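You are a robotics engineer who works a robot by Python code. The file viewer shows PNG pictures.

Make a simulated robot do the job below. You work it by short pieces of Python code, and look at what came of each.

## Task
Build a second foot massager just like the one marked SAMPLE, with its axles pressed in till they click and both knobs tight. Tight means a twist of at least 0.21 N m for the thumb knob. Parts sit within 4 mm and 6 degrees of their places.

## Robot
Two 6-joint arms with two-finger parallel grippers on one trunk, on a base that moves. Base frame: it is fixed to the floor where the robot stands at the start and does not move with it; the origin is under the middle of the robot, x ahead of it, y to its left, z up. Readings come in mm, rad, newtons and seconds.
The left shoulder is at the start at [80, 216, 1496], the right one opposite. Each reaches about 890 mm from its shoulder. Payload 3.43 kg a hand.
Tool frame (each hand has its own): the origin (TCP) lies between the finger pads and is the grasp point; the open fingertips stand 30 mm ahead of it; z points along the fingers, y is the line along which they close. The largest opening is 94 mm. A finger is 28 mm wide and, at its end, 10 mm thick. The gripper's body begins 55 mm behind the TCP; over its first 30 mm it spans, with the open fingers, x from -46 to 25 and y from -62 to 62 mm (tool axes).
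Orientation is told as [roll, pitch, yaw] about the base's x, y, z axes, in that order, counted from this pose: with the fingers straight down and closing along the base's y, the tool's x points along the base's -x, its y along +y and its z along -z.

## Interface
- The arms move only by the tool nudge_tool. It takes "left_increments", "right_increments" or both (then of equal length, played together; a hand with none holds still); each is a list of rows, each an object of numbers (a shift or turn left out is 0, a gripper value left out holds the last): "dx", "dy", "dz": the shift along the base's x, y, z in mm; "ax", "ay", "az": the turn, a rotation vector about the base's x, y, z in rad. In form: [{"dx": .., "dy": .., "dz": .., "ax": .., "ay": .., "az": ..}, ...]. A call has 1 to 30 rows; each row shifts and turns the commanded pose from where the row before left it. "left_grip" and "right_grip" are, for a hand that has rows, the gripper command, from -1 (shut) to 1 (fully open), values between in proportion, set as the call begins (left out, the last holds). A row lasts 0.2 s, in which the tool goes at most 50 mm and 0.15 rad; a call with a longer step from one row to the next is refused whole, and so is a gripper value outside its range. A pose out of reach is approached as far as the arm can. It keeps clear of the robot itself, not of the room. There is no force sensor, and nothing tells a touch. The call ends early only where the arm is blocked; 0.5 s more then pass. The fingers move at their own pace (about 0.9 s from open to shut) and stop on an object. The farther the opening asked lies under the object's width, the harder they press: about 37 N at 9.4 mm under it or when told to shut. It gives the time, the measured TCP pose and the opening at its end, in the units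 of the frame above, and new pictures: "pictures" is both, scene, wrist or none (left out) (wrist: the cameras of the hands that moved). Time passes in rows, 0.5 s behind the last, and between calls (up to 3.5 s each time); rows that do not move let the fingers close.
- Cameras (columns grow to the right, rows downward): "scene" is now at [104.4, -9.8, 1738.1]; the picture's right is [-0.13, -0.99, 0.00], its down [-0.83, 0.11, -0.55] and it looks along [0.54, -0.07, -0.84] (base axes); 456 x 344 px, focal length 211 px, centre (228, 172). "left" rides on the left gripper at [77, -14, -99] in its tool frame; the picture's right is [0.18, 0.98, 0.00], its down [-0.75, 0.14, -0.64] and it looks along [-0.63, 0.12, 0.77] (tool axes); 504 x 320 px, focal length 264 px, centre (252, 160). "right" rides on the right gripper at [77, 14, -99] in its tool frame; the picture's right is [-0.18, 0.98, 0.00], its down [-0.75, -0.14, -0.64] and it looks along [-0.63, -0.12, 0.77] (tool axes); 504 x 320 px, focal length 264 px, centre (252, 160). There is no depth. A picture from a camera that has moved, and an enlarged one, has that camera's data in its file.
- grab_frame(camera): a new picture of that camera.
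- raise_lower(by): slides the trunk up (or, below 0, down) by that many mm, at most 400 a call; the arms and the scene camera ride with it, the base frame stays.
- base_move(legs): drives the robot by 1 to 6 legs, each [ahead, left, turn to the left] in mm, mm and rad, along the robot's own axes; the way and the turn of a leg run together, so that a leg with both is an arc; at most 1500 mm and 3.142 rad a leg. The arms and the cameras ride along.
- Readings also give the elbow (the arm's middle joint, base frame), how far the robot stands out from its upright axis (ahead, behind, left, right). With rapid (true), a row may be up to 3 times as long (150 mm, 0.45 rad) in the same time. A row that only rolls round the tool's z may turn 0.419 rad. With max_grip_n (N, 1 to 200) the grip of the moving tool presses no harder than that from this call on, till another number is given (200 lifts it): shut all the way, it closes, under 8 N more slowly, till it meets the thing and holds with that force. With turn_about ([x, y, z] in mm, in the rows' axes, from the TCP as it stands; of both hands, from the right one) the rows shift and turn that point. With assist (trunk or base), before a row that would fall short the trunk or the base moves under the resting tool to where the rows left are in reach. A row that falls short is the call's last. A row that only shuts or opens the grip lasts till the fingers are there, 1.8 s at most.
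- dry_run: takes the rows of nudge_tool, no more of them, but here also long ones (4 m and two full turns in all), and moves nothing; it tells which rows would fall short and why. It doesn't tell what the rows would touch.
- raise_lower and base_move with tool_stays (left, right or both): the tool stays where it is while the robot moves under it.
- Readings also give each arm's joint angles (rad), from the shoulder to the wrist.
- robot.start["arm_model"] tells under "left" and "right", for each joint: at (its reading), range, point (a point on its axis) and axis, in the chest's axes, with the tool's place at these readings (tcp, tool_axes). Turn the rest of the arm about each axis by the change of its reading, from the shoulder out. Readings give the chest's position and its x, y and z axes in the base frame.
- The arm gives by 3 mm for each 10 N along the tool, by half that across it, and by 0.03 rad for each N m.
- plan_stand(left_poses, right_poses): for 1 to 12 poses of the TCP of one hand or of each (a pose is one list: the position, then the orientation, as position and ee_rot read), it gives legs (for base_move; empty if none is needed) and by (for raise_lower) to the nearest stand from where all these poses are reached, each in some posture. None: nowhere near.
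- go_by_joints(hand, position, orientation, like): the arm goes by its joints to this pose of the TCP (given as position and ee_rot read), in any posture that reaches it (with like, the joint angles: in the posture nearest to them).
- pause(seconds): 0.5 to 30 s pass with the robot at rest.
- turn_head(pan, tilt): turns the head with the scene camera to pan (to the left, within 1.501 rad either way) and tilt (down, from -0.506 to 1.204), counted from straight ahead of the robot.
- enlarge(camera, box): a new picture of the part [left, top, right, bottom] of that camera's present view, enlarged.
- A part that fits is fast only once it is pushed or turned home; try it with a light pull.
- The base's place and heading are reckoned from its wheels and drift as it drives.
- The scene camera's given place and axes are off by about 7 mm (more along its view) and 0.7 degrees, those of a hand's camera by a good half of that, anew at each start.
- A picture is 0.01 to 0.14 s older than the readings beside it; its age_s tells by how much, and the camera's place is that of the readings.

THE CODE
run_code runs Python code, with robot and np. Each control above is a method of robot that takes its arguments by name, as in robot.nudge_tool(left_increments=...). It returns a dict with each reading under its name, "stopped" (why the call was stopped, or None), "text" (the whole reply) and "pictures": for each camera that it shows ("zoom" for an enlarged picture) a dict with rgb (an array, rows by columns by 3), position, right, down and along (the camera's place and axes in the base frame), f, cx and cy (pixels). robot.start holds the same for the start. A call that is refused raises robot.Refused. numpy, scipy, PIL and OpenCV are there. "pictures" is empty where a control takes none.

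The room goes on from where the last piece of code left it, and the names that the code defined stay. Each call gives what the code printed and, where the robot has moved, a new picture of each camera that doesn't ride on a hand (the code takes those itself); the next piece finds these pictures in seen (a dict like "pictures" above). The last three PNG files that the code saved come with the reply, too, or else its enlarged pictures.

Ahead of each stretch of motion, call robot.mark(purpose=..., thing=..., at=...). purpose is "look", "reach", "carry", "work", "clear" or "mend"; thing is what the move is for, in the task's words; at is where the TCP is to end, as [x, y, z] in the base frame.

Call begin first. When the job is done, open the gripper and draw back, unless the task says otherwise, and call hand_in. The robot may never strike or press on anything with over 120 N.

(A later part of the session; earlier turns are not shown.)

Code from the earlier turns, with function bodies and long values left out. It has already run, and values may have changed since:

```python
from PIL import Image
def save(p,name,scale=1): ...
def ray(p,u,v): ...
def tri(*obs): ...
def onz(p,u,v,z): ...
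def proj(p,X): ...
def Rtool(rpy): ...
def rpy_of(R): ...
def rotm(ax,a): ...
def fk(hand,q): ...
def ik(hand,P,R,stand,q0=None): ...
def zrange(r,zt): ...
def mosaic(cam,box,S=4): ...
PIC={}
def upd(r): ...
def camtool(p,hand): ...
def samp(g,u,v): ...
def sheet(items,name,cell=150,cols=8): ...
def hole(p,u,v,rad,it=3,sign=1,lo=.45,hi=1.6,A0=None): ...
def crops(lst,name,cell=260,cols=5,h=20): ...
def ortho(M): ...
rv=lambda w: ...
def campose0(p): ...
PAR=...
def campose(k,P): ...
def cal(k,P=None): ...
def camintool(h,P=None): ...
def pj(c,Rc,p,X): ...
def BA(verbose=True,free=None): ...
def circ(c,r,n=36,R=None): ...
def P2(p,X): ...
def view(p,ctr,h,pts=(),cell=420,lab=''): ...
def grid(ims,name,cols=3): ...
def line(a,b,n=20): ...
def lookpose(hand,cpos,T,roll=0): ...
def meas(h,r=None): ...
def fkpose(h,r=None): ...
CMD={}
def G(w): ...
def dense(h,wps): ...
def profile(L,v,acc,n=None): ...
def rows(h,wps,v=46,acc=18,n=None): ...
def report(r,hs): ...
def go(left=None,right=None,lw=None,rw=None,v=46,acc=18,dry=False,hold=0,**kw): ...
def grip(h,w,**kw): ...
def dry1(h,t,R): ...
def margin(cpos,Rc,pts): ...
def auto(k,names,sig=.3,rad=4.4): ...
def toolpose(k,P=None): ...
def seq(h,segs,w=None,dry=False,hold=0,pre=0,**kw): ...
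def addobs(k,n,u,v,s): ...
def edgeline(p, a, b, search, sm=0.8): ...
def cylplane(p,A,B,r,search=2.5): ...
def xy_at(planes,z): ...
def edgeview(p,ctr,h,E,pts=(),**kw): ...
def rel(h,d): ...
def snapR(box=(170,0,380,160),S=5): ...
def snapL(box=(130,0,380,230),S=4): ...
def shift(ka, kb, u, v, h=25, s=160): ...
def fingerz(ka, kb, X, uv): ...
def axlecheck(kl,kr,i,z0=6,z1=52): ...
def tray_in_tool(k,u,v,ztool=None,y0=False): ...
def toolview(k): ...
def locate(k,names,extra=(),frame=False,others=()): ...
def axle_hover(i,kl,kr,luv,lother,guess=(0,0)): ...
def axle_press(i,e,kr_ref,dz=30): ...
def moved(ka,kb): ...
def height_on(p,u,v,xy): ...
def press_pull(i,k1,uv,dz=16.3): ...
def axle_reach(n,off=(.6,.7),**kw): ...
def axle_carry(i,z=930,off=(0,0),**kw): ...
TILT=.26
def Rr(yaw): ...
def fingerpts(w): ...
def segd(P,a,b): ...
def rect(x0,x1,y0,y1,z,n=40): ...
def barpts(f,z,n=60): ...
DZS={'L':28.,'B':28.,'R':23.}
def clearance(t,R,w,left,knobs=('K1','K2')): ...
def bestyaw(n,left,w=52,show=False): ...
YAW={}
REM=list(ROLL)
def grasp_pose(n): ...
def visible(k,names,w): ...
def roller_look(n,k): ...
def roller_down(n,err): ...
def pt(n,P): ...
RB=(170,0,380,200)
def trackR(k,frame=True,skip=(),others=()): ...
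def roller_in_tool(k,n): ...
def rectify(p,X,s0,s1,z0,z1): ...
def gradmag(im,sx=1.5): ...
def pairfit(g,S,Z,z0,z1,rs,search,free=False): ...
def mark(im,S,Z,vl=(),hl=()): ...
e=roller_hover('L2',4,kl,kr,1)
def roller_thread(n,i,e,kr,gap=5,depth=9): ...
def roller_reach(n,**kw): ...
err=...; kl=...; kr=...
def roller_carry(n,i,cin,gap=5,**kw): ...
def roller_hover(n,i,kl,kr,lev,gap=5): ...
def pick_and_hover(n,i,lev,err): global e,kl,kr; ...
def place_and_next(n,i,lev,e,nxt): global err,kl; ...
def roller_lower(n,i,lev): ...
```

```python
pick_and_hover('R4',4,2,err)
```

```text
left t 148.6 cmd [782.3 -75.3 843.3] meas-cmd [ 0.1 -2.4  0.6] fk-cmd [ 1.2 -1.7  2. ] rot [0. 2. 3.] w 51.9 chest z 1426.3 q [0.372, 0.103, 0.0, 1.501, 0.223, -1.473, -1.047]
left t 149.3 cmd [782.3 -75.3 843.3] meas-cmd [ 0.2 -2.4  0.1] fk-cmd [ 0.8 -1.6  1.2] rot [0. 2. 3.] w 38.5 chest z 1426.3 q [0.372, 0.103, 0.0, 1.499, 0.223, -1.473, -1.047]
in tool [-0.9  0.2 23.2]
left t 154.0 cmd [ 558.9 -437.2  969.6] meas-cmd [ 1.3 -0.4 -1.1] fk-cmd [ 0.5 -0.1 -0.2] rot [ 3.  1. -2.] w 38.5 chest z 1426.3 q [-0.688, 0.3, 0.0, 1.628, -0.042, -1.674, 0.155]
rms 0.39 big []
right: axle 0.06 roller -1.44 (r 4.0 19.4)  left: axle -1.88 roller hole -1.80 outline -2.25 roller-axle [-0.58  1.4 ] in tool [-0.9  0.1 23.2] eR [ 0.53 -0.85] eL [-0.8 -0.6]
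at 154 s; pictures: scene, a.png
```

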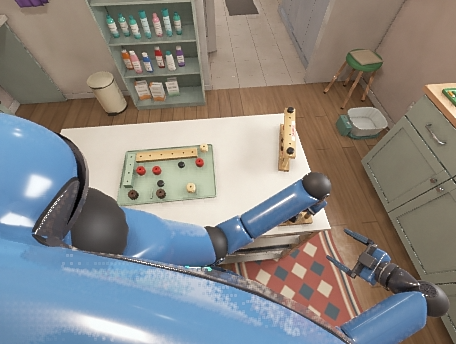

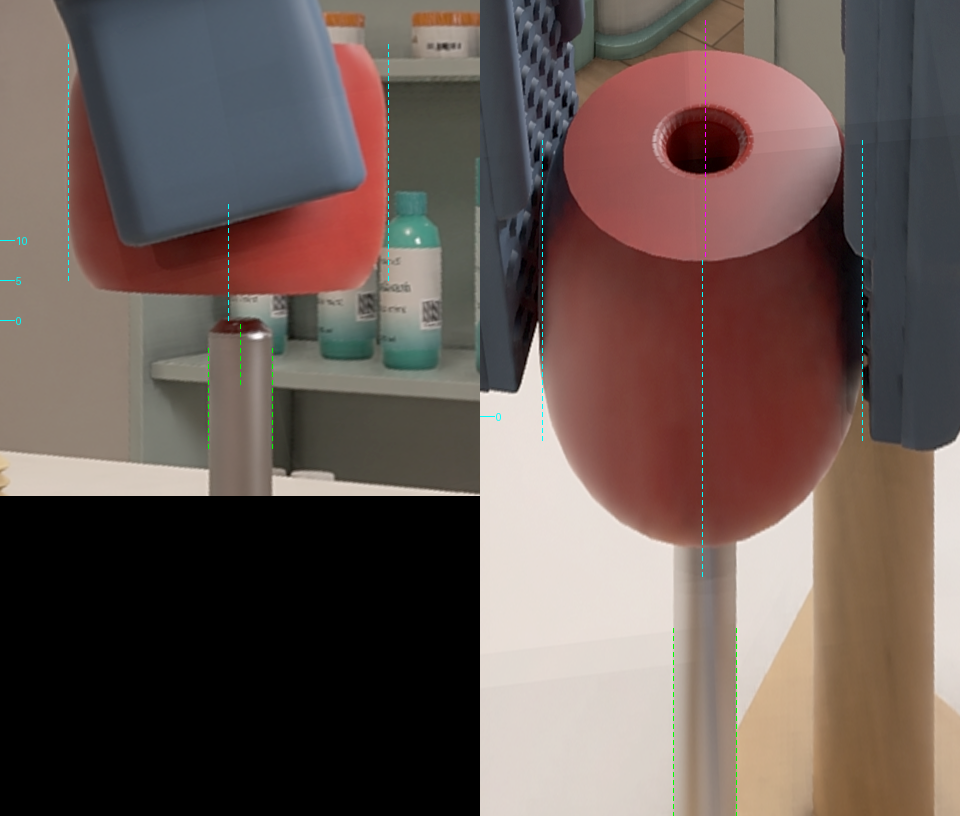

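```python
place_and_next('R4',4,2,e,'L3')
```

```text
left t 155.6 cmd [ 559.5 -438.6  955.6] meas-cmd [ 0.6 -1.2  0.8] fk-cmd [ 0.9 -1.4  2.9] rot [ 3.  1. -2.] w 38.5 chest z 1426.3 q [-0.688, 0.3, 0.0, 1.593, -0.042, -1.637, 0.155]
rms 0.34 big []
roller went -12.375 sideways 2.625 match 0.76 fk [  1.   -2.7 -10.8] frame px [-0.2 -0. ] [-0. -0.]
left t 157.3 cmd [ 559.5 -438.6  891. ] meas-cmd [-1.2 -0.3  1.2] fk-cmd [ 0.9 -1.2  1.4] rot [ 3.  1. -2.] w 38.5 chest z 1426.3 q [-0.688, 0.279, 0.0, 1.415, -0.042, -1.438, 0.164]
left t 158.3 cmd [ 559.5 -438.6  891. ] meas-cmd [-1.2 -0.6  0.9] fk-cmd [ 0.6 -1.   0.4] rot [ 2.  0. -2.] w 52.6 chest z 1426.3 q [-0.688, 0.279, 0.0, 1.412, -0.042, -1.436, 0.164]
L3 (-0.9, 6.0, 1.71)
left t 163.0 cmd [737.5  -4.9 888.1] meas-cmd [-1.  -1.3  1.3] fk-cmd [ 0.7 -1.1  1.7] rot [ 3.  1. -3.] w 52.6 chest z 1426.3 q [0.534, -0.073, 0.0, 1.84, 0.201, -1.604, -0.885]
rms 0.2 big []
['b4', 'b5'] roller [742.9 -11.5] moved [ 0.2 -0.4] true-cmd [-0.5 -0.7  0.2]
rms 0.26 big []
5 [ 562.437 -361.818   -1.582  818.997]
at 163 s; pictures: scene, b.png, a.png, c.png
```

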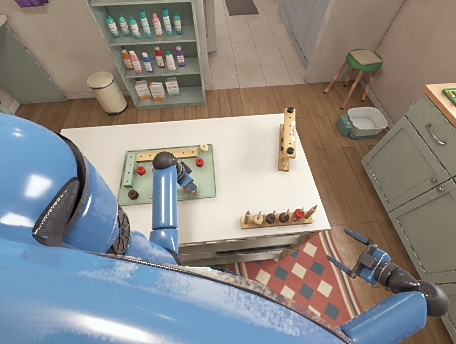

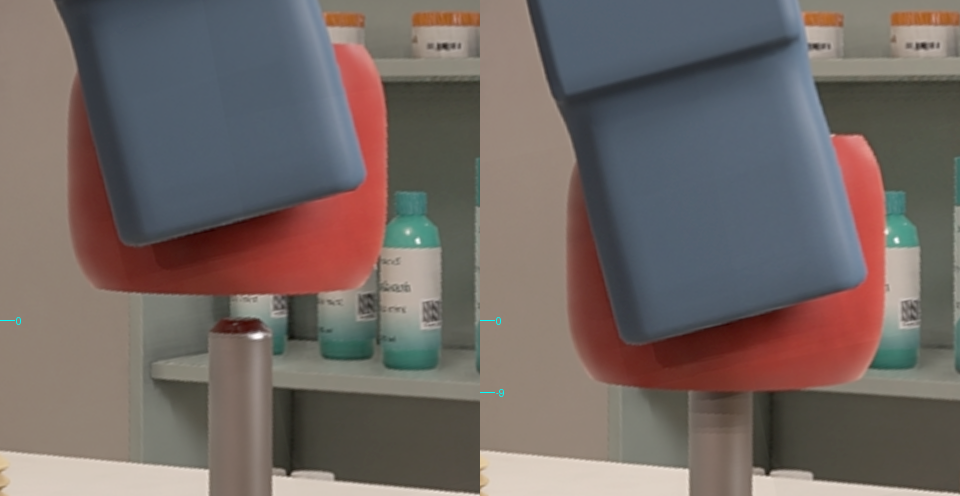

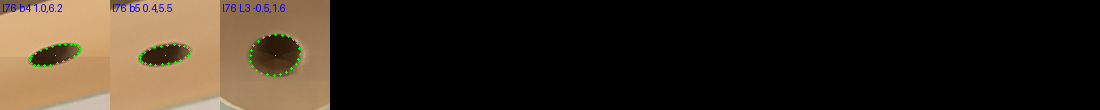

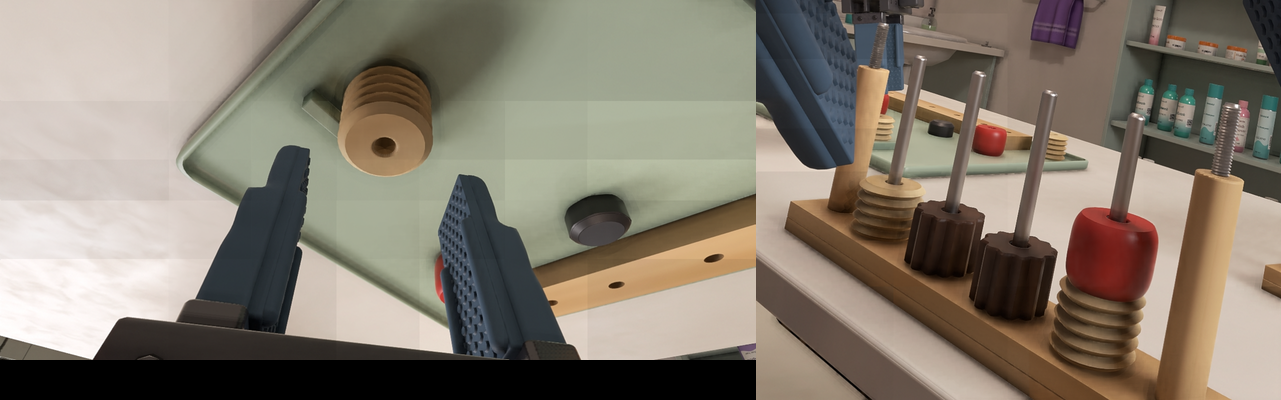

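```python
pick_and_hover('L3',3,2,err)
```

```text
left t 164.6 cmd [738.9  -5.1 847.9] meas-cmd [ 0.9 -2.2 -0.4] fk-cmd [ 0.5 -0.9  1.2] rot [ 3.  1. -3.] w 52.6 chest z 1426.3 q [0.534, -0.07, 0.0, 1.71, 0.202, -1.482, -0.909]
left t 165.4 cmd [738.9  -5.1 847.9] meas-cmd [ 1.  -2.3 -0.7] fk-cmd [ 0.9 -0.8  1.3] rot [ 3.  1. -3.] w 38.3 chest z 1426.3 q [0.534, -0.07, 0.0, 1.71, 0.201, -1.48, -0.909]
in tool [ 0.  -0.1 28. ]
left t 170.1 cmd [ 559.8 -382.6  974.5] meas-cmd [ 1.3 -1.2 -0.5] fk-cmd [ 0.9 -0.7  0.8] rot [0. 1. 6.] w 38.3 chest z 1426.3 q [-0.639, 0.173, 0.0, 1.824, -0.031, -1.742, 0.113]
rms 0.37 big []
right: axle 0.12 roller -0.25 (r 3.9 18.8)  left: axle 0.06 roller hole -0.14 outline -0.56 roller-axle [0.25 0.69] in tool [-0.2  0.  28.1] eR [ 0.64 -0.77] eL [-0.79 -0.61]
at 170 s; pictures: scene, a.png
```

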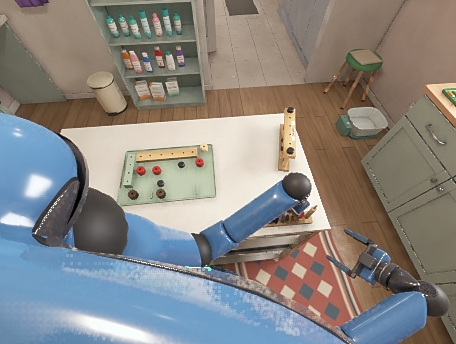

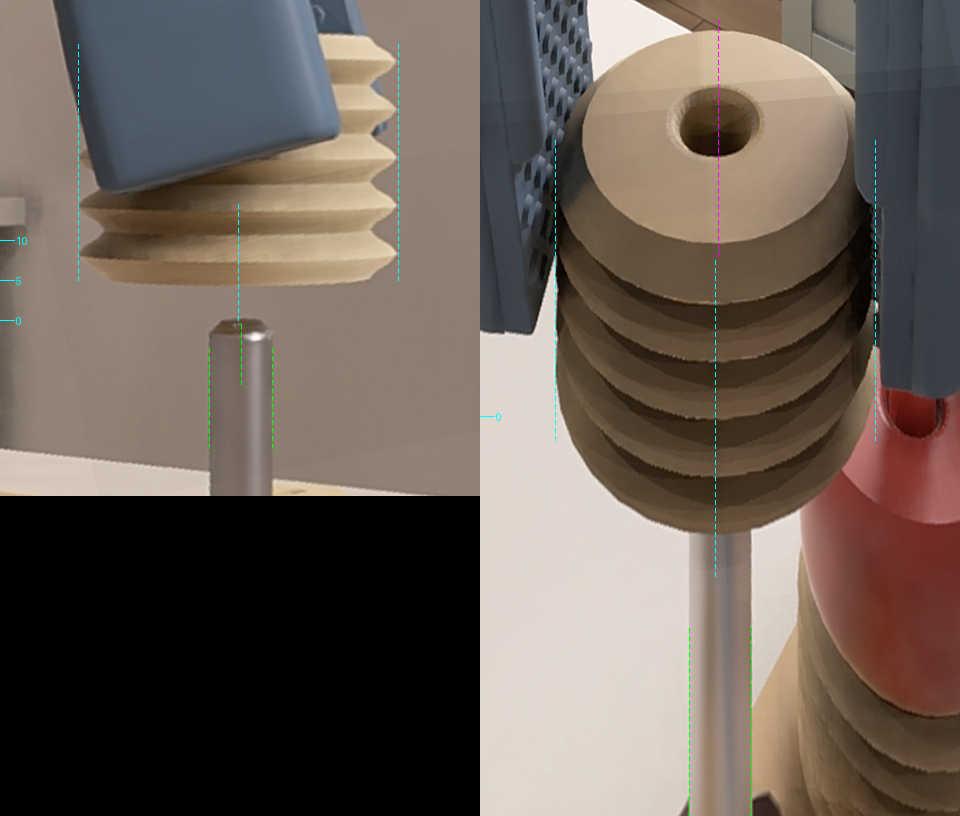

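```python
place_and_next('L3',3,2,e,'L4')
```

```text
left t 171.3 cmd [ 559.5 -383.3  960.5] meas-cmd [-0.   0.2  0.8] fk-cmd [ 1.  -0.7  2. ] rot [0. 1. 6.] w 38.3 chest z 1426.3 q [-0.641, 0.164, 0.0, 1.794, -0.033, -1.702, 0.117]
rms 0.23 big []
roller went -13.625 sideways 0.0 match 0.97 fk [ -0.1  -0.7 -12.8] frame px [ 0.  -0.2] [-0.1 -0.1]
left t 173.1 cmd [ 559.5 -383.3  894.1] meas-cmd [ 0.9 -0.2  0.3] fk-cmd [ 0.9 -1.7  1.9] rot [0. 1. 6.] w 38.3 chest z 1426.3 q [-0.641, 0.134, 0.0, 1.621, -0.031, -1.497, 0.124]
left t 173.9 cmd [ 559.5 -383.3  894.1] meas-cmd [ 0.8 -1.3  2. ] fk-cmd [ 1.1 -1.   2.5] rot [0. 1. 6.] w 52.4 chest z 1426.3 q [-0.641, 0.134, 0.0, 1.623, -0.033, -1.501, 0.124]
L4 (-0.8, 5.3, 0.66)
left t 178.9 cmd [956.5 -72.8 888.1] meas-cmd [ 0.9  0.7 -0.7] fk-cmd [ 1.  -0.5  1.3] rot [-4.  3. -3.] w 52.4 chest z 1426.3 q [0.405, 0.602, 0.0, 0.892, 0.173, -1.297, -0.709]
[] roller [963.6 -79.2] moved [ 1.4 -0.6] true-cmd [1.3 0.2 0.5]
rms 0.39 big []
6 [ 562.475 -361.757   -1.582  818.997]
at 179 s; pictures: scene, b.png, a.png, c.png
```

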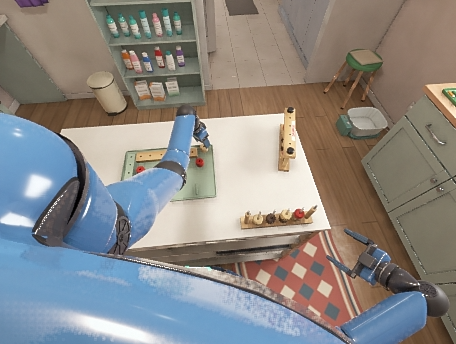

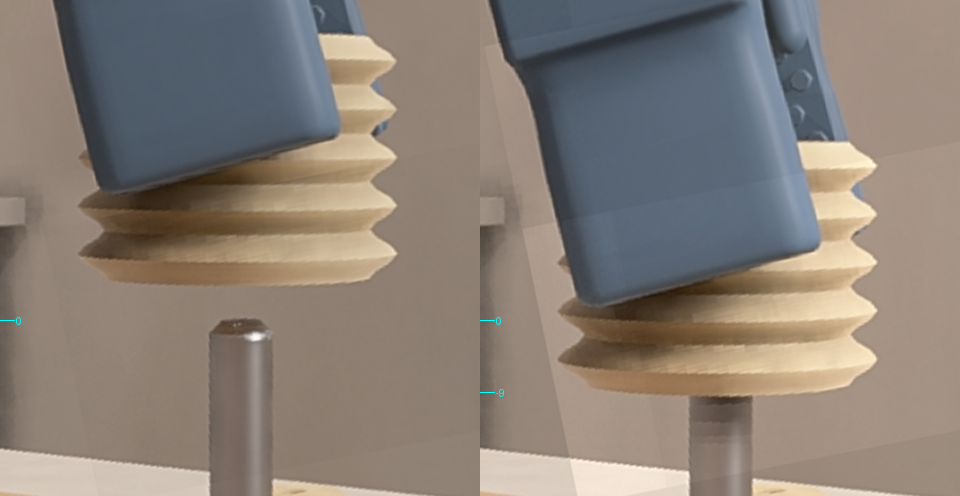

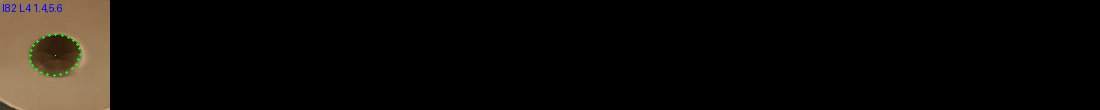

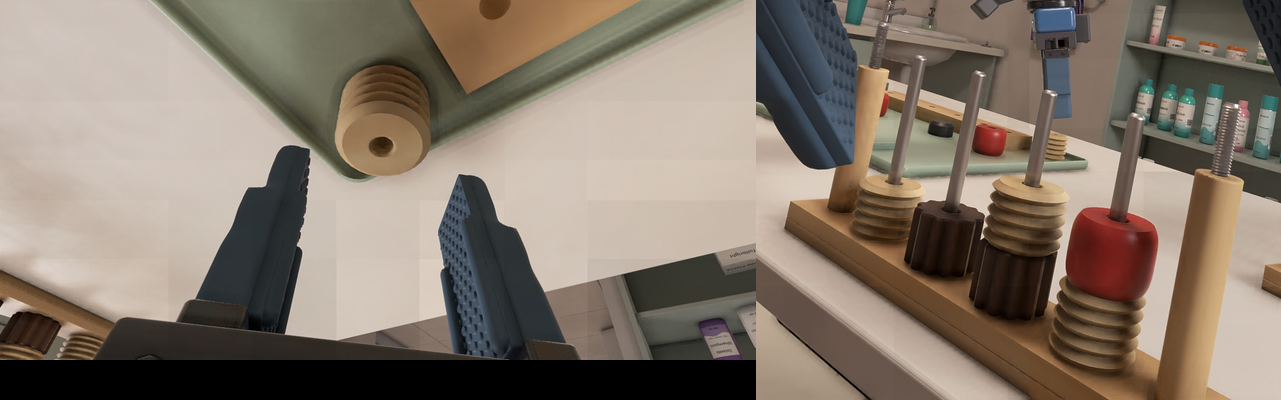

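```python
pick_and_hover('L4',2,2,err)
```

```text
left t 180.4 cmd [957.3 -74.2 847.8] meas-cmd [ 0.5 -0.8 -1.1] fk-cmd [ 0.5 -1.5  0.2] rot [-4.  3. -3.] w 52.4 chest z 1426.3 q [0.401, 0.665, 0.0, 0.644, 0.185, -1.114, -0.74]
left t 181.2 cmd [957.3 -74.2 847.8] meas-cmd [ 0.6 -0.8 -1.4] fk-cmd [ 1.1 -1.6  0.5] rot [-4.  3. -3.] w 38.8 chest z 1426.3 q [0.401, 0.667, 0.0, 0.641, 0.185, -1.112, -0.74]
in tool [-1.1 -0.  28.3]
left t 185.9 cmd [ 559.8 -327.5  974.5] meas-cmd [ 2.4 -2.6  1. ] fk-cmd [ 2.1 -1.9  2.2] rot [ 2. -3.  5.] w 38.8 chest z 1426.3 q [-0.578, 0.045, 0.0, 1.988, -0.019, -1.772, 0.052]
rms 0.34 big []
right: axle 0.25 roller -0.69 (r 4.1 17.8)  left: axle -0.62 roller hole -1.05 outline -1.75 roller-axle [0.22 1.57] in tool [-1.4  0.2 28.4] eR [ 0.72 -0.7 ] eL [-0.79 -0.61]
at 186 s; pictures: scene, a.png
```

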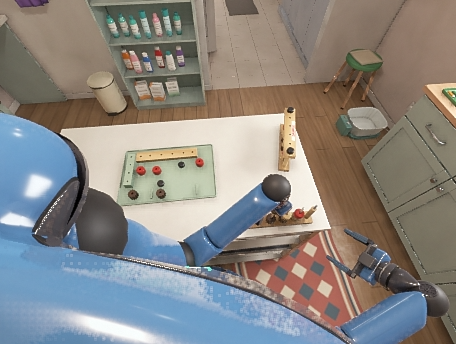

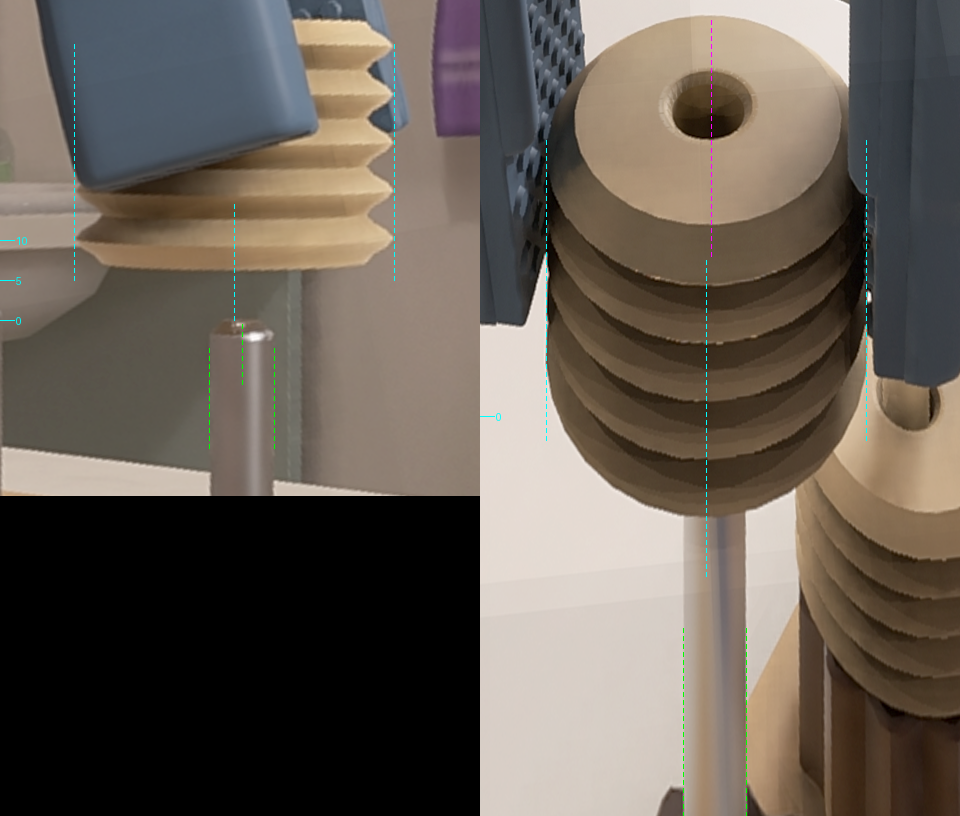

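```python
place_and_next('L4',2,2,(.2,1.4),'R3')
```

```text
left t 187.5 cmd [ 559.6 -328.9  960.5] meas-cmd [ 1.8 -2.7  0.9] fk-cmd [ 1.5 -2.3  2.7] rot [ 2. -3.  5.] w 38.8 chest z 1426.3 q [-0.583, 0.037, 0.0, 1.953, -0.021, -1.73, 0.058]
rms 0.36 big []
roller went -14.125 sideways 0.375 match 0.88 fk [ -0.8  -1.9 -13.5] frame px [-0.1  0.1] [0.  0.1]
left t 189.2 cmd [ 559.6 -328.9  894.1] meas-cmd [ 2.  -1.6  0. ] fk-cmd [ 2.2 -0.9  1.7] rot [ 2. -3.  5.] w 38.8 chest z 1426.3 q [-0.579, -0.002, 0.0, 1.782, -0.019, -1.52, 0.059]
left t 190.0 cmd [ 559.6 -328.9  894.1] meas-cmd [ 2.1 -1.8 -0.3] fk-cmd [ 2.5 -1.6  1.8] rot [ 2. -3.  5.] w 51.4 chest z 1426.3 q [-0.579, 0.0, 0.0, 1.78, -0.019, -1.52, 0.059]
R3 (-0.5, 7.8, 1.26)
left t 194.6 cmd [869.7 -50.3 883.2] meas-cmd [ 0.7 -2.2 -0.2] fk-cmd [ 1.  -1.6  1.1] rot [-4.  5. -5.] w 51.4 chest z 1426.3 q [0.398, 0.272, 0.0, 1.4, 0.098, -1.433, -0.374]
rms 0.29 big []
['b4', 'b5'] roller [875.9 -54.4] moved [ 0.4 -0.7] true-cmd [ 0.5 -2.  -0. ]
rms 0.44 big []
6 [ 562.716 -361.515   -1.582  818.997]
at 195 s; pictures: scene, b.png, a.png, c.png
```

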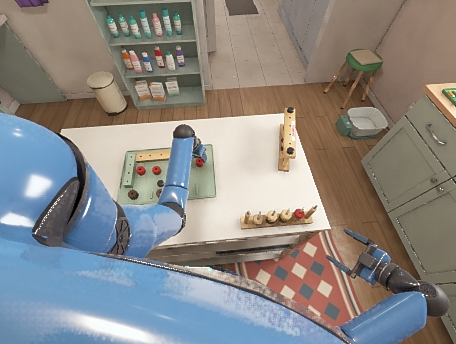

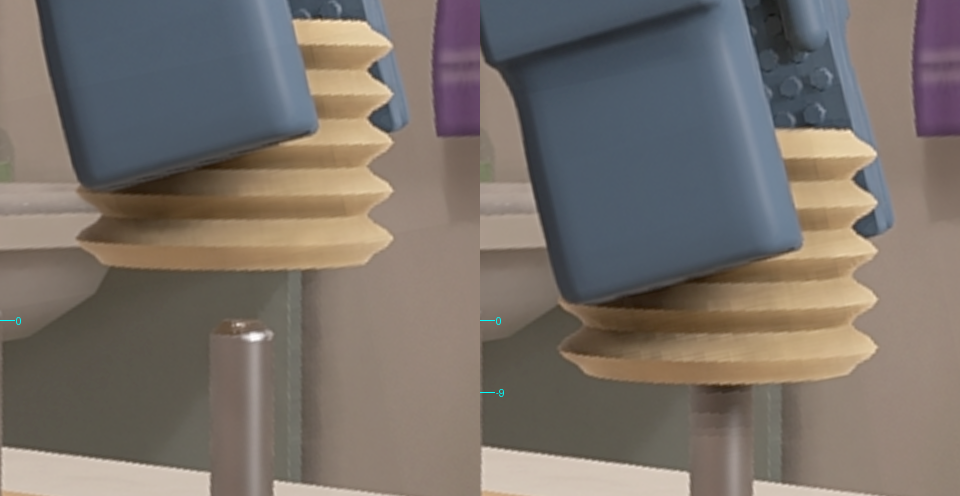

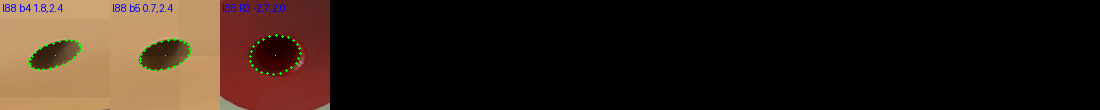

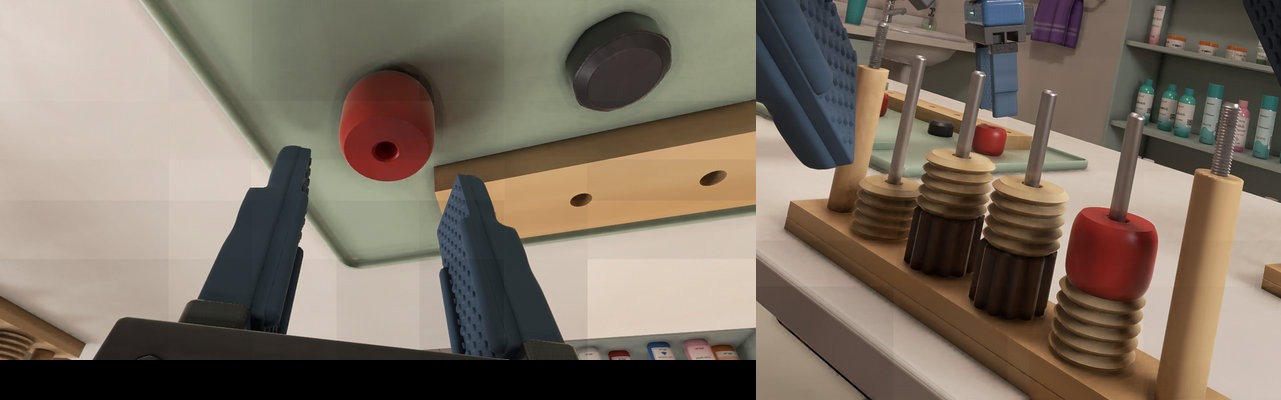

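```python
pick_and_hover('R3',1,2,err)
```

```text
left t 196.1 cmd [870.2 -49.6 843.2] meas-cmd [ 0.5 -0.4  1.4] fk-cmd [ 1.9 -0.2  2.7] rot [-3.  4. -2.] w 51.4 chest z 1426.3 q [0.403, 0.284, 0.0, 1.262, 0.101, -1.307, -0.391]
left t 196.9 cmd [870.2 -49.6 843.2] meas-cmd [ 0.5 -0.5  1. ] fk-cmd [ 1.5 -0.8  2. ] rot [-2.  4.  4.] w 37.7 chest z 1426.3 q [0.401, 0.284, 0.0, 1.26, 0.099, -1.306, -0.382]
in tool [ 0.1 -0.3 23. ]
left t 201.4 cmd [ 561.9 -275.4  969.6] meas-cmd [ 2.  -0.6  0.2] fk-cmd [ 1.5 -0.9  2.1] rot [3. 3. 1.] w 37.7 chest z 1426.3 q [-0.494, -0.08, 0.0, 2.11, 0.007, -1.772, -0.023]
rms 0.23 big []
right: axle 0.12 roller 0.19 (r 4.2 19.1)  left: axle -0.88 roller hole -1.34 outline -1.88 roller-axle [0.69 0.75] in tool [-0.2 -0.  23. ] eR [ 0.78 -0.63] eL [-0.8 -0.6]
at 201 s; pictures: scene, a.png
```

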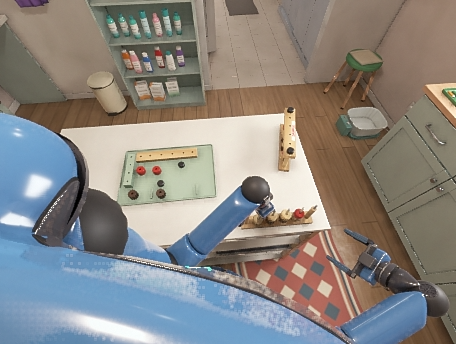

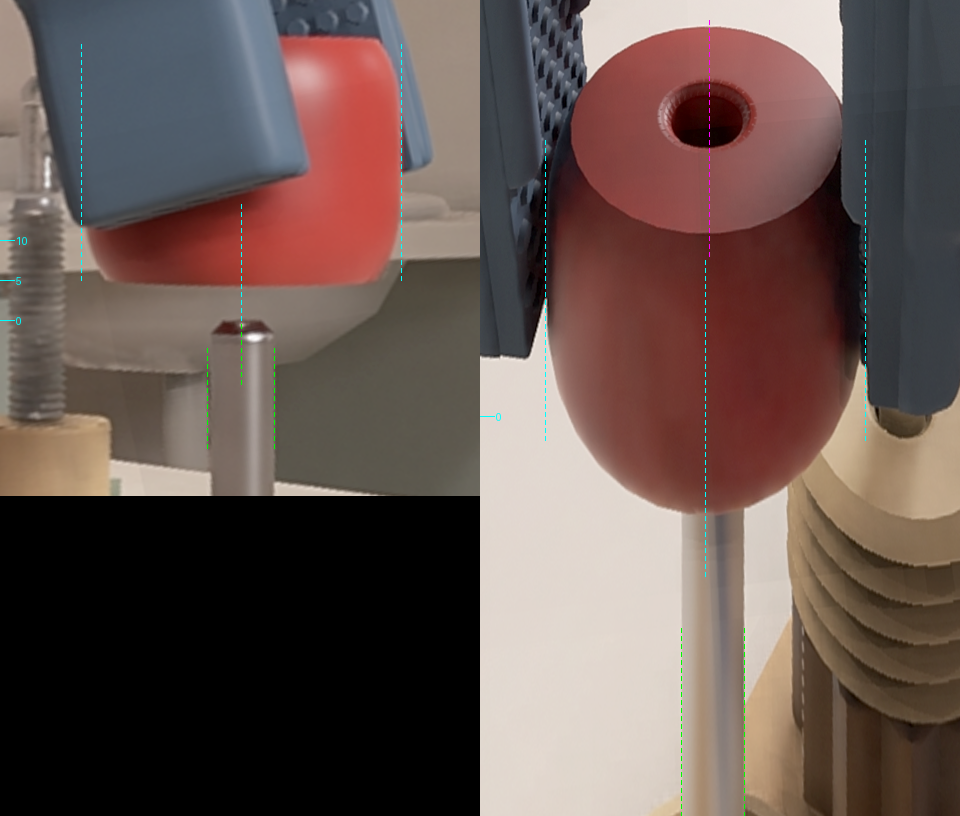

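```python
place_and_next('R3',1,2,(.55,.7),'B1')
```

```text
left t 202.9 cmd [ 561.4 -276.1  955.6] meas-cmd [-0.4 -2.2 -0.1] fk-cmd [ 1.6 -1.4  1.5] rot [3. 3. 1.] w 37.7 chest z 1426.3 q [-0.497, -0.091, 0.0, 2.073, 0.007, -1.724, -0.021]
rms 0.21 big []
roller went -14.875 sideways 0.375 match 0.81 fk [ -0.4  -1.2 -14.6] frame px [0.1 0.1] [  6.3 -11.1]
left t 204.4 cmd [ 561.4 -276.1  910. ] meas-cmd [1.6 0.4 0.8] fk-cmd [ 1.7 -1.   2.3] rot [3. 3. 1.] w 37.7 chest z 1426.3 q [-0.496, -0.119, 0.0, 1.957, 0.007, -1.581, -0.024]
left t 204.9 cmd [ 561.4 -276.1  910. ] meas-cmd [1.7 0.3 0.4] fk-cmd [ 1.9 -1.2  2.3] rot [3. 3. 1.] w 51.7 chest z 1426.3 q [-0.496, -0.119, 0.0, 1.957, 0.007, -1.58, -0.024]
B1 (-0.4, 7.7, 1.55)
left t 210.0 cmd [726.7 245.5 888.1] meas-cmd [ 1.6 -0.8  2.2] fk-cmd [ 1.7 -0.7  2.8] rot [0. 1. 5.] w 51.7 chest z 1426.3 q [1.18, 0.072, 0.0, 1.682, 0.222, -1.62, -1.023]
rms 0.32 big []
['R1', 'B2', 'b1', 'b2'] roller [733.9 242.1] moved [-0.1  0. ] true-cmd [ 1.  -0.6  1.8]
rms 0.37 big []
6 [ 562.673 -361.673   -1.582  818.997]
at 210 s; pictures: scene, b.png, a.png, c.png
```

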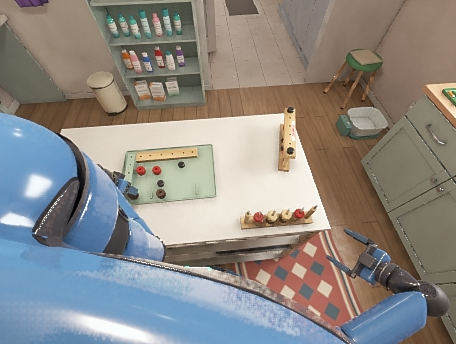

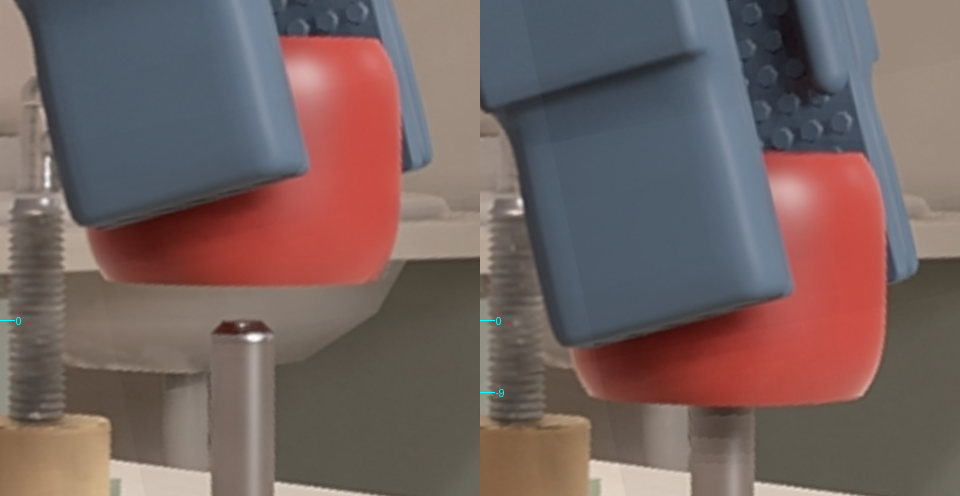

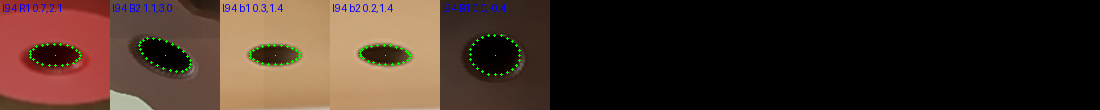

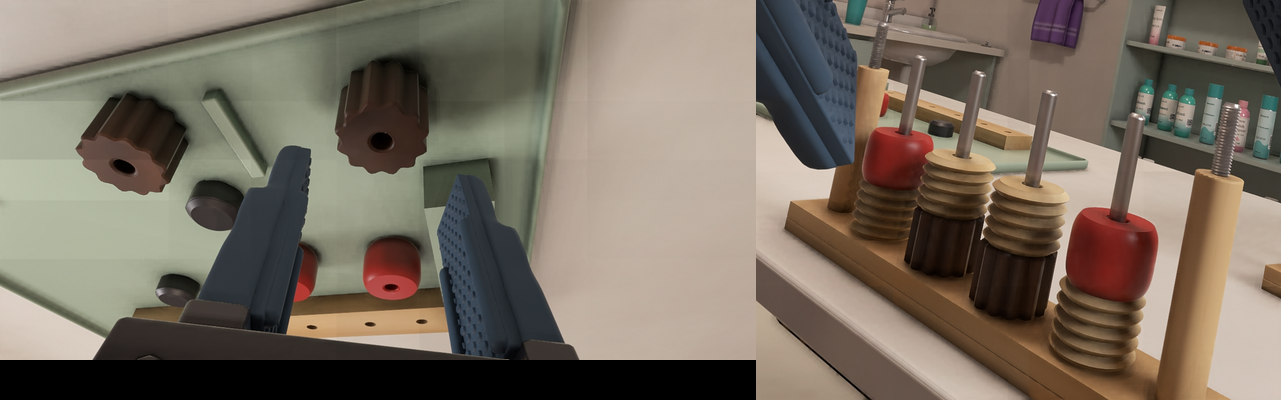

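```python
pick_and_hover('B1',4,3,err)
```

```text
left t 211.5 cmd [726.2 245.5 847.2] meas-cmd [ 2.9 -2.4 -0.1] fk-cmd [ 2.6 -1.6  2.6] rot [0. 1. 5.] w 51.7 chest z 1426.3 q [1.178, 0.072, 0.0, 1.553, 0.223, -1.494, -1.051]
left t 212.5 cmd [726.2 245.5 847.2] meas-cmd [ 3.1 -2.3 -0.3] fk-cmd [ 2.9 -1.4  2.3] rot [0. 1. 5.] w 38.6 chest z 1426.3 q [1.178, 0.072, 0.0, 1.552, 0.223, -1.492, -1.051]
in tool [-1.  -0.2 28.3]
left t 218.7 cmd [ 558.9 -435.6  974.5] meas-cmd [ 1.2 -1.   3.6] fk-cmd [ 1.7 -0.3  3.7] rot [ 2. -1.  5.] w 38.6 chest z 1426.3 q [-0.686, 0.302, 0.0, 1.653, -0.045, -1.698, 0.159]
rms 0.29 big []
right: axle 0.06 roller -1.50 (r 4.0 19.7)  left: axle -0.38 roller hole -1.66 outline -1.50 roller-axle [0.15 1.94] in tool [-1.2 -0.  28.3] eR [ 0.53 -0.85] eL [-0.8 -0.6]
at 219 s; pictures: scene, a.png
```

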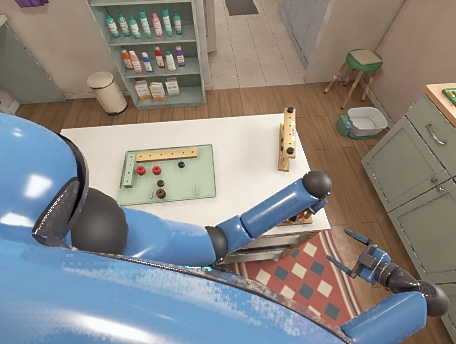

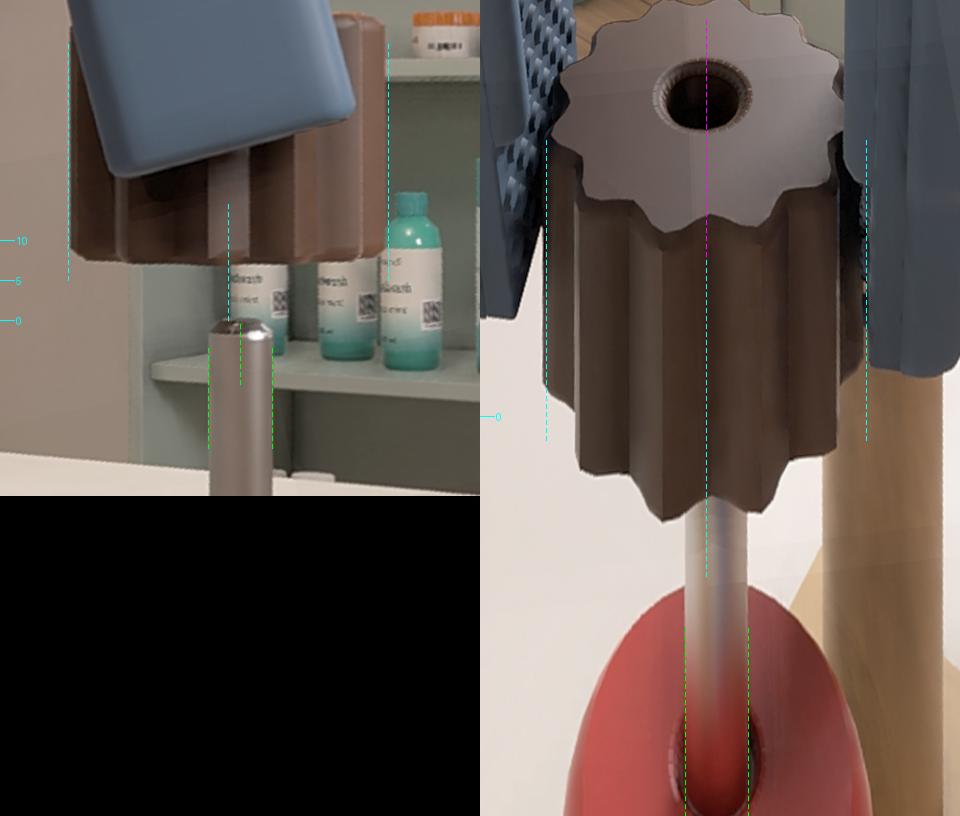

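```python
BIAS=np.array([1.,-.7,1.5]);FB=np.array([1.9,-1.4,0.])
def roller_lower(n,i,lev):
    zt=PAR['frame'][3]+30*(lev-1)+15+DZS[n[0]]*np.cos(TILT)+1.5;zt=max(zt,910 if i==1 else 891)
    c=CMD['left'][0].copy();c[2]=zt;nm={'L':'light','R':'red','B':'brown'}[n[0]]+' roller'
    robot.mark(purpose='carry',thing=nm+' onto axle %d'%i,at=list(c))
    seq('left',[([(c,None)],13,7)]);dz=fkpose('left')[0][2]-c[2]
    if dz>5.5: print('NOT FREE',dz);return False
    robot.mark(purpose='clear',thing=nm,at=list(c));grip('left',52);REM.remove(n);return True
def roller_down(n,err):
    t,R=grasp_pose(n);c=t-[err[0],err[1],err[2]*.5+.5]
    robot.mark(purpose='reach',thing={'L':'light','R':'red','B':'brown'}[n[0]]+' roller',at=list(c))
    r=seq('left',[([(c,None)],11,7)]);dz=fkpose('left')[0][2]-c[2]
    if r is None or dz>5: print('NOT FREE',dz);return None
    grip('left',25);return True
if roller_thread('B1',4,(.5,2.0),kr,gap=7.5) and roller_lower('B1',4,3):
    def go_next(nxt):
        global kl,err
        b=bestyaw(nxt,REM);print(nxt,b[1:]);YAW[nxt]=b[1]
        if not roller_reach(nxt): return False
        kl=snapL((0,0,504,240),3);err=roller_look(nxt,kl)
        k=snapR(RB);print(len(trackR(k)),np.round(PAR['frame'],3))
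        A=Image.fromarray(PIC[kl]['rgb']).resize((756,360),Image.LANCZOS);B=Image.fromarray(PIC[k]['rgb'][:800]).resize((525,400),Image.LANCZOS).rotate(180);Sx=Image.new('RGB',(1281,400));Sx.paste(A,(0,0));Sx.paste(B,(756,0));Sx.save('c.png')
    go_next('R2')
```

```text
left t 220.4 cmd [ 558.4 -437.6  958. ] meas-cmd [ 0.6 -0.2  0.7] fk-cmd [1.  0.3 1.5] rot [ 2. -1.  5.] w 38.6 chest z 1426.3 q [-0.689, 0.293, 0.0, 1.606, -0.045, -1.644, 0.164]
rms 0.32 big []
roller went -18.625 sideways 1.25 match 0.69 fk [ -1.1  -1.4 -18.7] frame px [-0.1 -0. ] [0. 0.]
left t 221.6 cmd [ 558.4 -437.6  922.6] meas-cmd [1.7 0.7 0.8] fk-cmd [ 1.3 -0.2  3.7] rot [ 0. -2.  5.] w 38.6 chest z 1426.3 q [-0.689, 0.278, 0.0, 1.522, -0.045, -1.543, 0.169]
left t 222.4 cmd [ 558.4 -437.6  922.6] meas-cmd [1.9 0.6 1.1] fk-cmd [ 1.4 -0.3  3.4] rot [ 2. -1.  5.] w 52.9 chest z 1426.3 q [-0.689, 0.279, 0.0, 1.52, -0.045, -1.543, 0.169]
R2 (-0.8, 10.5, 1.22)
left t 227.9 cmd [845.6 153.3 881.7] meas-cmd [ 1.9 -1.8  0.8] fk-cmd [ 3.1 -1.3  2.1] rot [2. 5. 0.] w 52.9 chest z 1426.3 q [0.873, 0.304, 0.0, 1.353, 0.234, -1.55, -1.136]
rms 0.93 big []
['R1', 'b1', 'b4', 'b5'] roller [850.8 147.7] moved [ 0.  -0.7] true-cmd [ 2.  -0.3  0.6]
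rms 0.24 big []
5 [ 562.748 -361.538   -1.581  818.997]
at 228 s; pictures: scene, b.png, a.png, c.png
```

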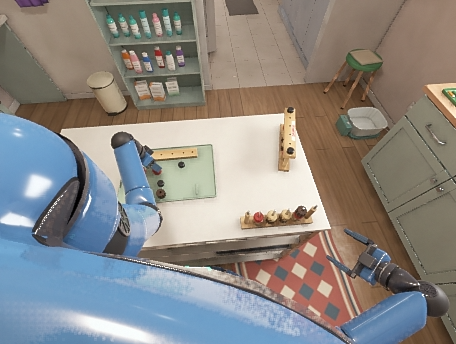

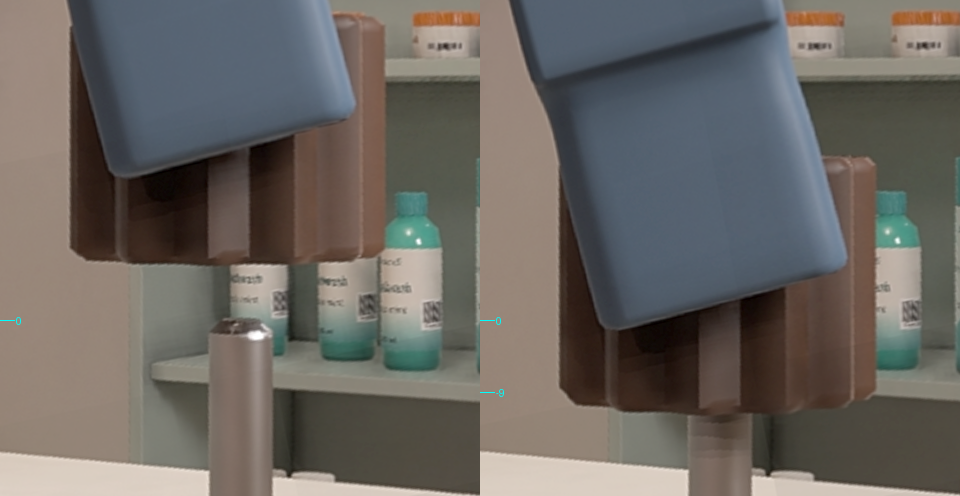

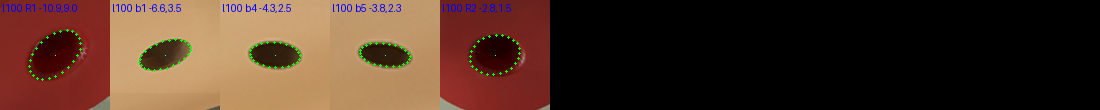

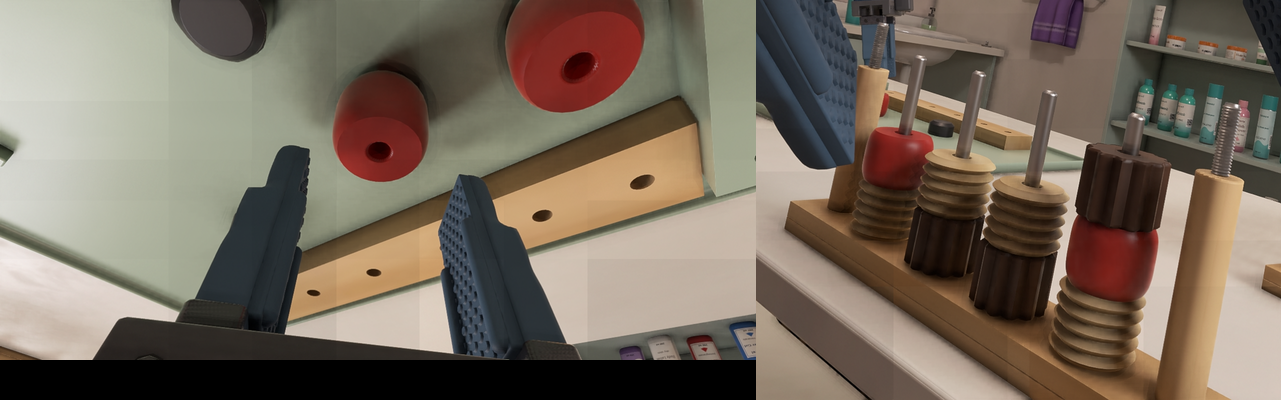

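```python
pick_and_hover('R2',3,3,err)
```

```text
left t 229.4 cmd [844.7 152.2 842.4] meas-cmd [ 1.4 -1.4  2.2] fk-cmd [ 0.2 -1.6  2.1] rot [1. 3. 0.] w 52.9 chest z 1426.3 q [0.873, 0.304, 0.0, 1.229, 0.236, -1.431, -1.164]
left t 230.1 cmd [844.7 152.2 842.4] meas-cmd [ 1.7 -1.5  2.1] fk-cmd [ 0.5 -1.2  2.2] rot [ 2. -2.  3.] w 38.1 chest z 1426.3 q [0.874, 0.302, 0.0, 1.232, 0.237, -1.428, -1.166]
in tool [-2.4  0.  23.6]
left t 235.8 cmd [ 559.2 -382.   968.1] meas-cmd [ 1.7 -0.5  1.8] fk-cmd [ 2.3 -0.   3.8] rot [-4.  0.  0.] w 38.1 chest z 1426.3 q [-0.635, 0.164, 0.0, 1.824, -0.028, -1.726, 0.106]
rms 0.25 big []
right: axle 0.06 roller -1.44 (r 4.0 18.6)  left: axle -0.06 roller hole -1.61 outline -1.94 roller-axle [0.55 2.4 ] in tool [-2.6  0.2 23.7] eR [ 0.64 -0.77] eL [-0.8 -0.6]
at 236 s; pictures: scene, a.png
```

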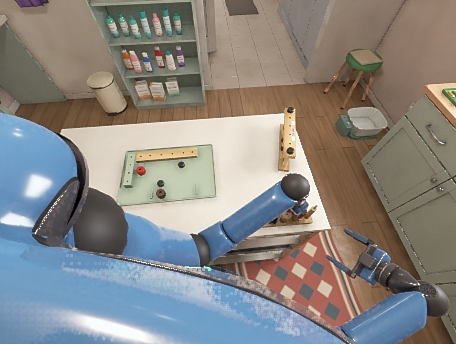

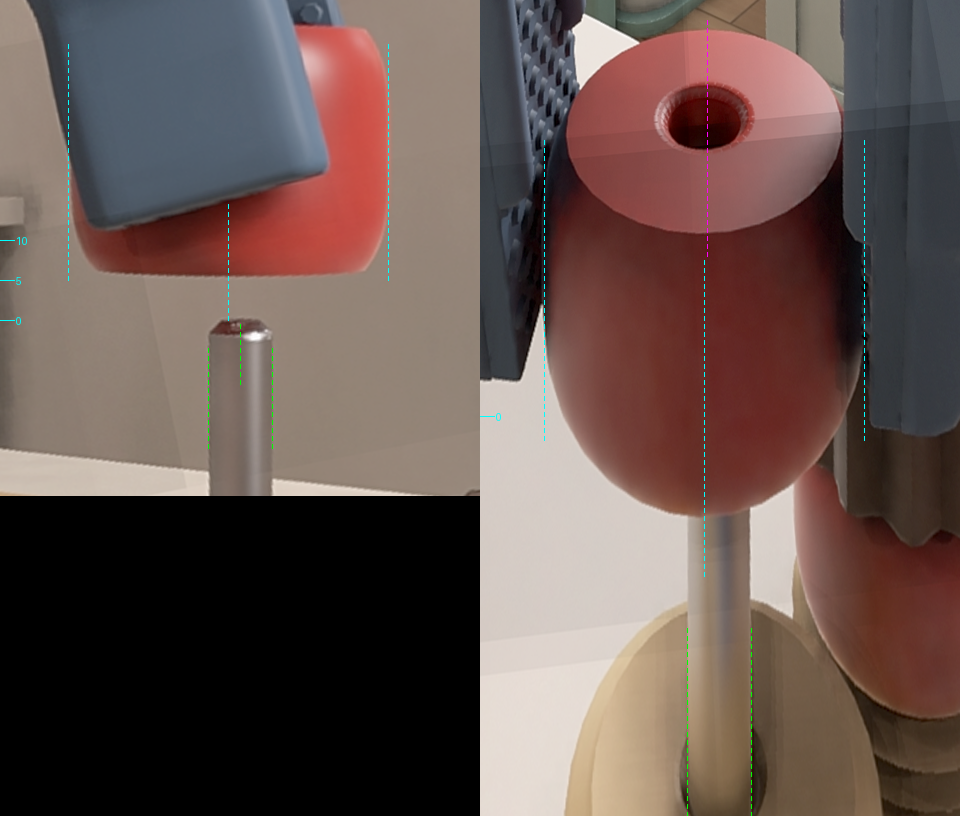

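```python
FB=np.array([1.6,-2.4,0.])
if roller_thread('R2',3,(.5,2.3),kr,gap=6) and roller_lower('R2',3,3): go_next('R1')
```

```text
left t 237.3 cmd [ 558.7 -384.3  953.1] meas-cmd [2.4 0.1 1.8] fk-cmd [ 1.3 -1.6  1.6] rot [-3. -1.  1.] w 38.1 chest z 1424.7 q [-0.642, 0.161, 0.0, 1.777, -0.031, -1.677, 0.113]
rms 0.25 big []
roller went -16.625 sideways 2.0 match 0.97 fk [ -1.5  -3.8 -17.2] frame px [-1.4 -0.8] [-0.3 -0.2]
left t 238.8 cmd [ 558.7 -384.3  917.7] meas-cmd [ 0.6 -0.2  0.6] fk-cmd [ 1.2 -0.2  1.5] rot [-1.  2. -1.] w 38.1 chest z 1425.5 q [-0.641, 0.138, 0.0, 1.691, -0.03, -1.567, 0.115]
left t 239.7 cmd [ 558.7 -384.3  917.7] meas-cmd [ 0.7 -0.4  0.3] fk-cmd [1.  0.1 0.8] rot [-1.  2. -1.] w 52.2 chest z 1425.5 q [-0.641, 0.138, 0.0, 1.689, -0.03, -1.567, 0.115]
R1 (-1.5, 10.7, 0.74)
left t 245.2 cmd [855.3 229.  881.7] meas-cmd [ 1.5 -2.   0.9] fk-cmd [ 2.1 -1.1  1.9] rot [3. 4. 3.] w 52.2 chest z 1425.5 q [1.005, 0.559, 0.0, 0.951, 0.237, -1.616, -1.976]
rms 0.52 big []
['B2', 'b1', 'b5'] roller [857.2 221.5] moved [ 0.5 -0.9] true-cmd [ 2.5 -0.9  1.4]
rms 0.35 big []
6 [ 562.66  -361.482   -1.581  818.998]
at 245 s; pictures: scene, b.png, a.png, c.png
```

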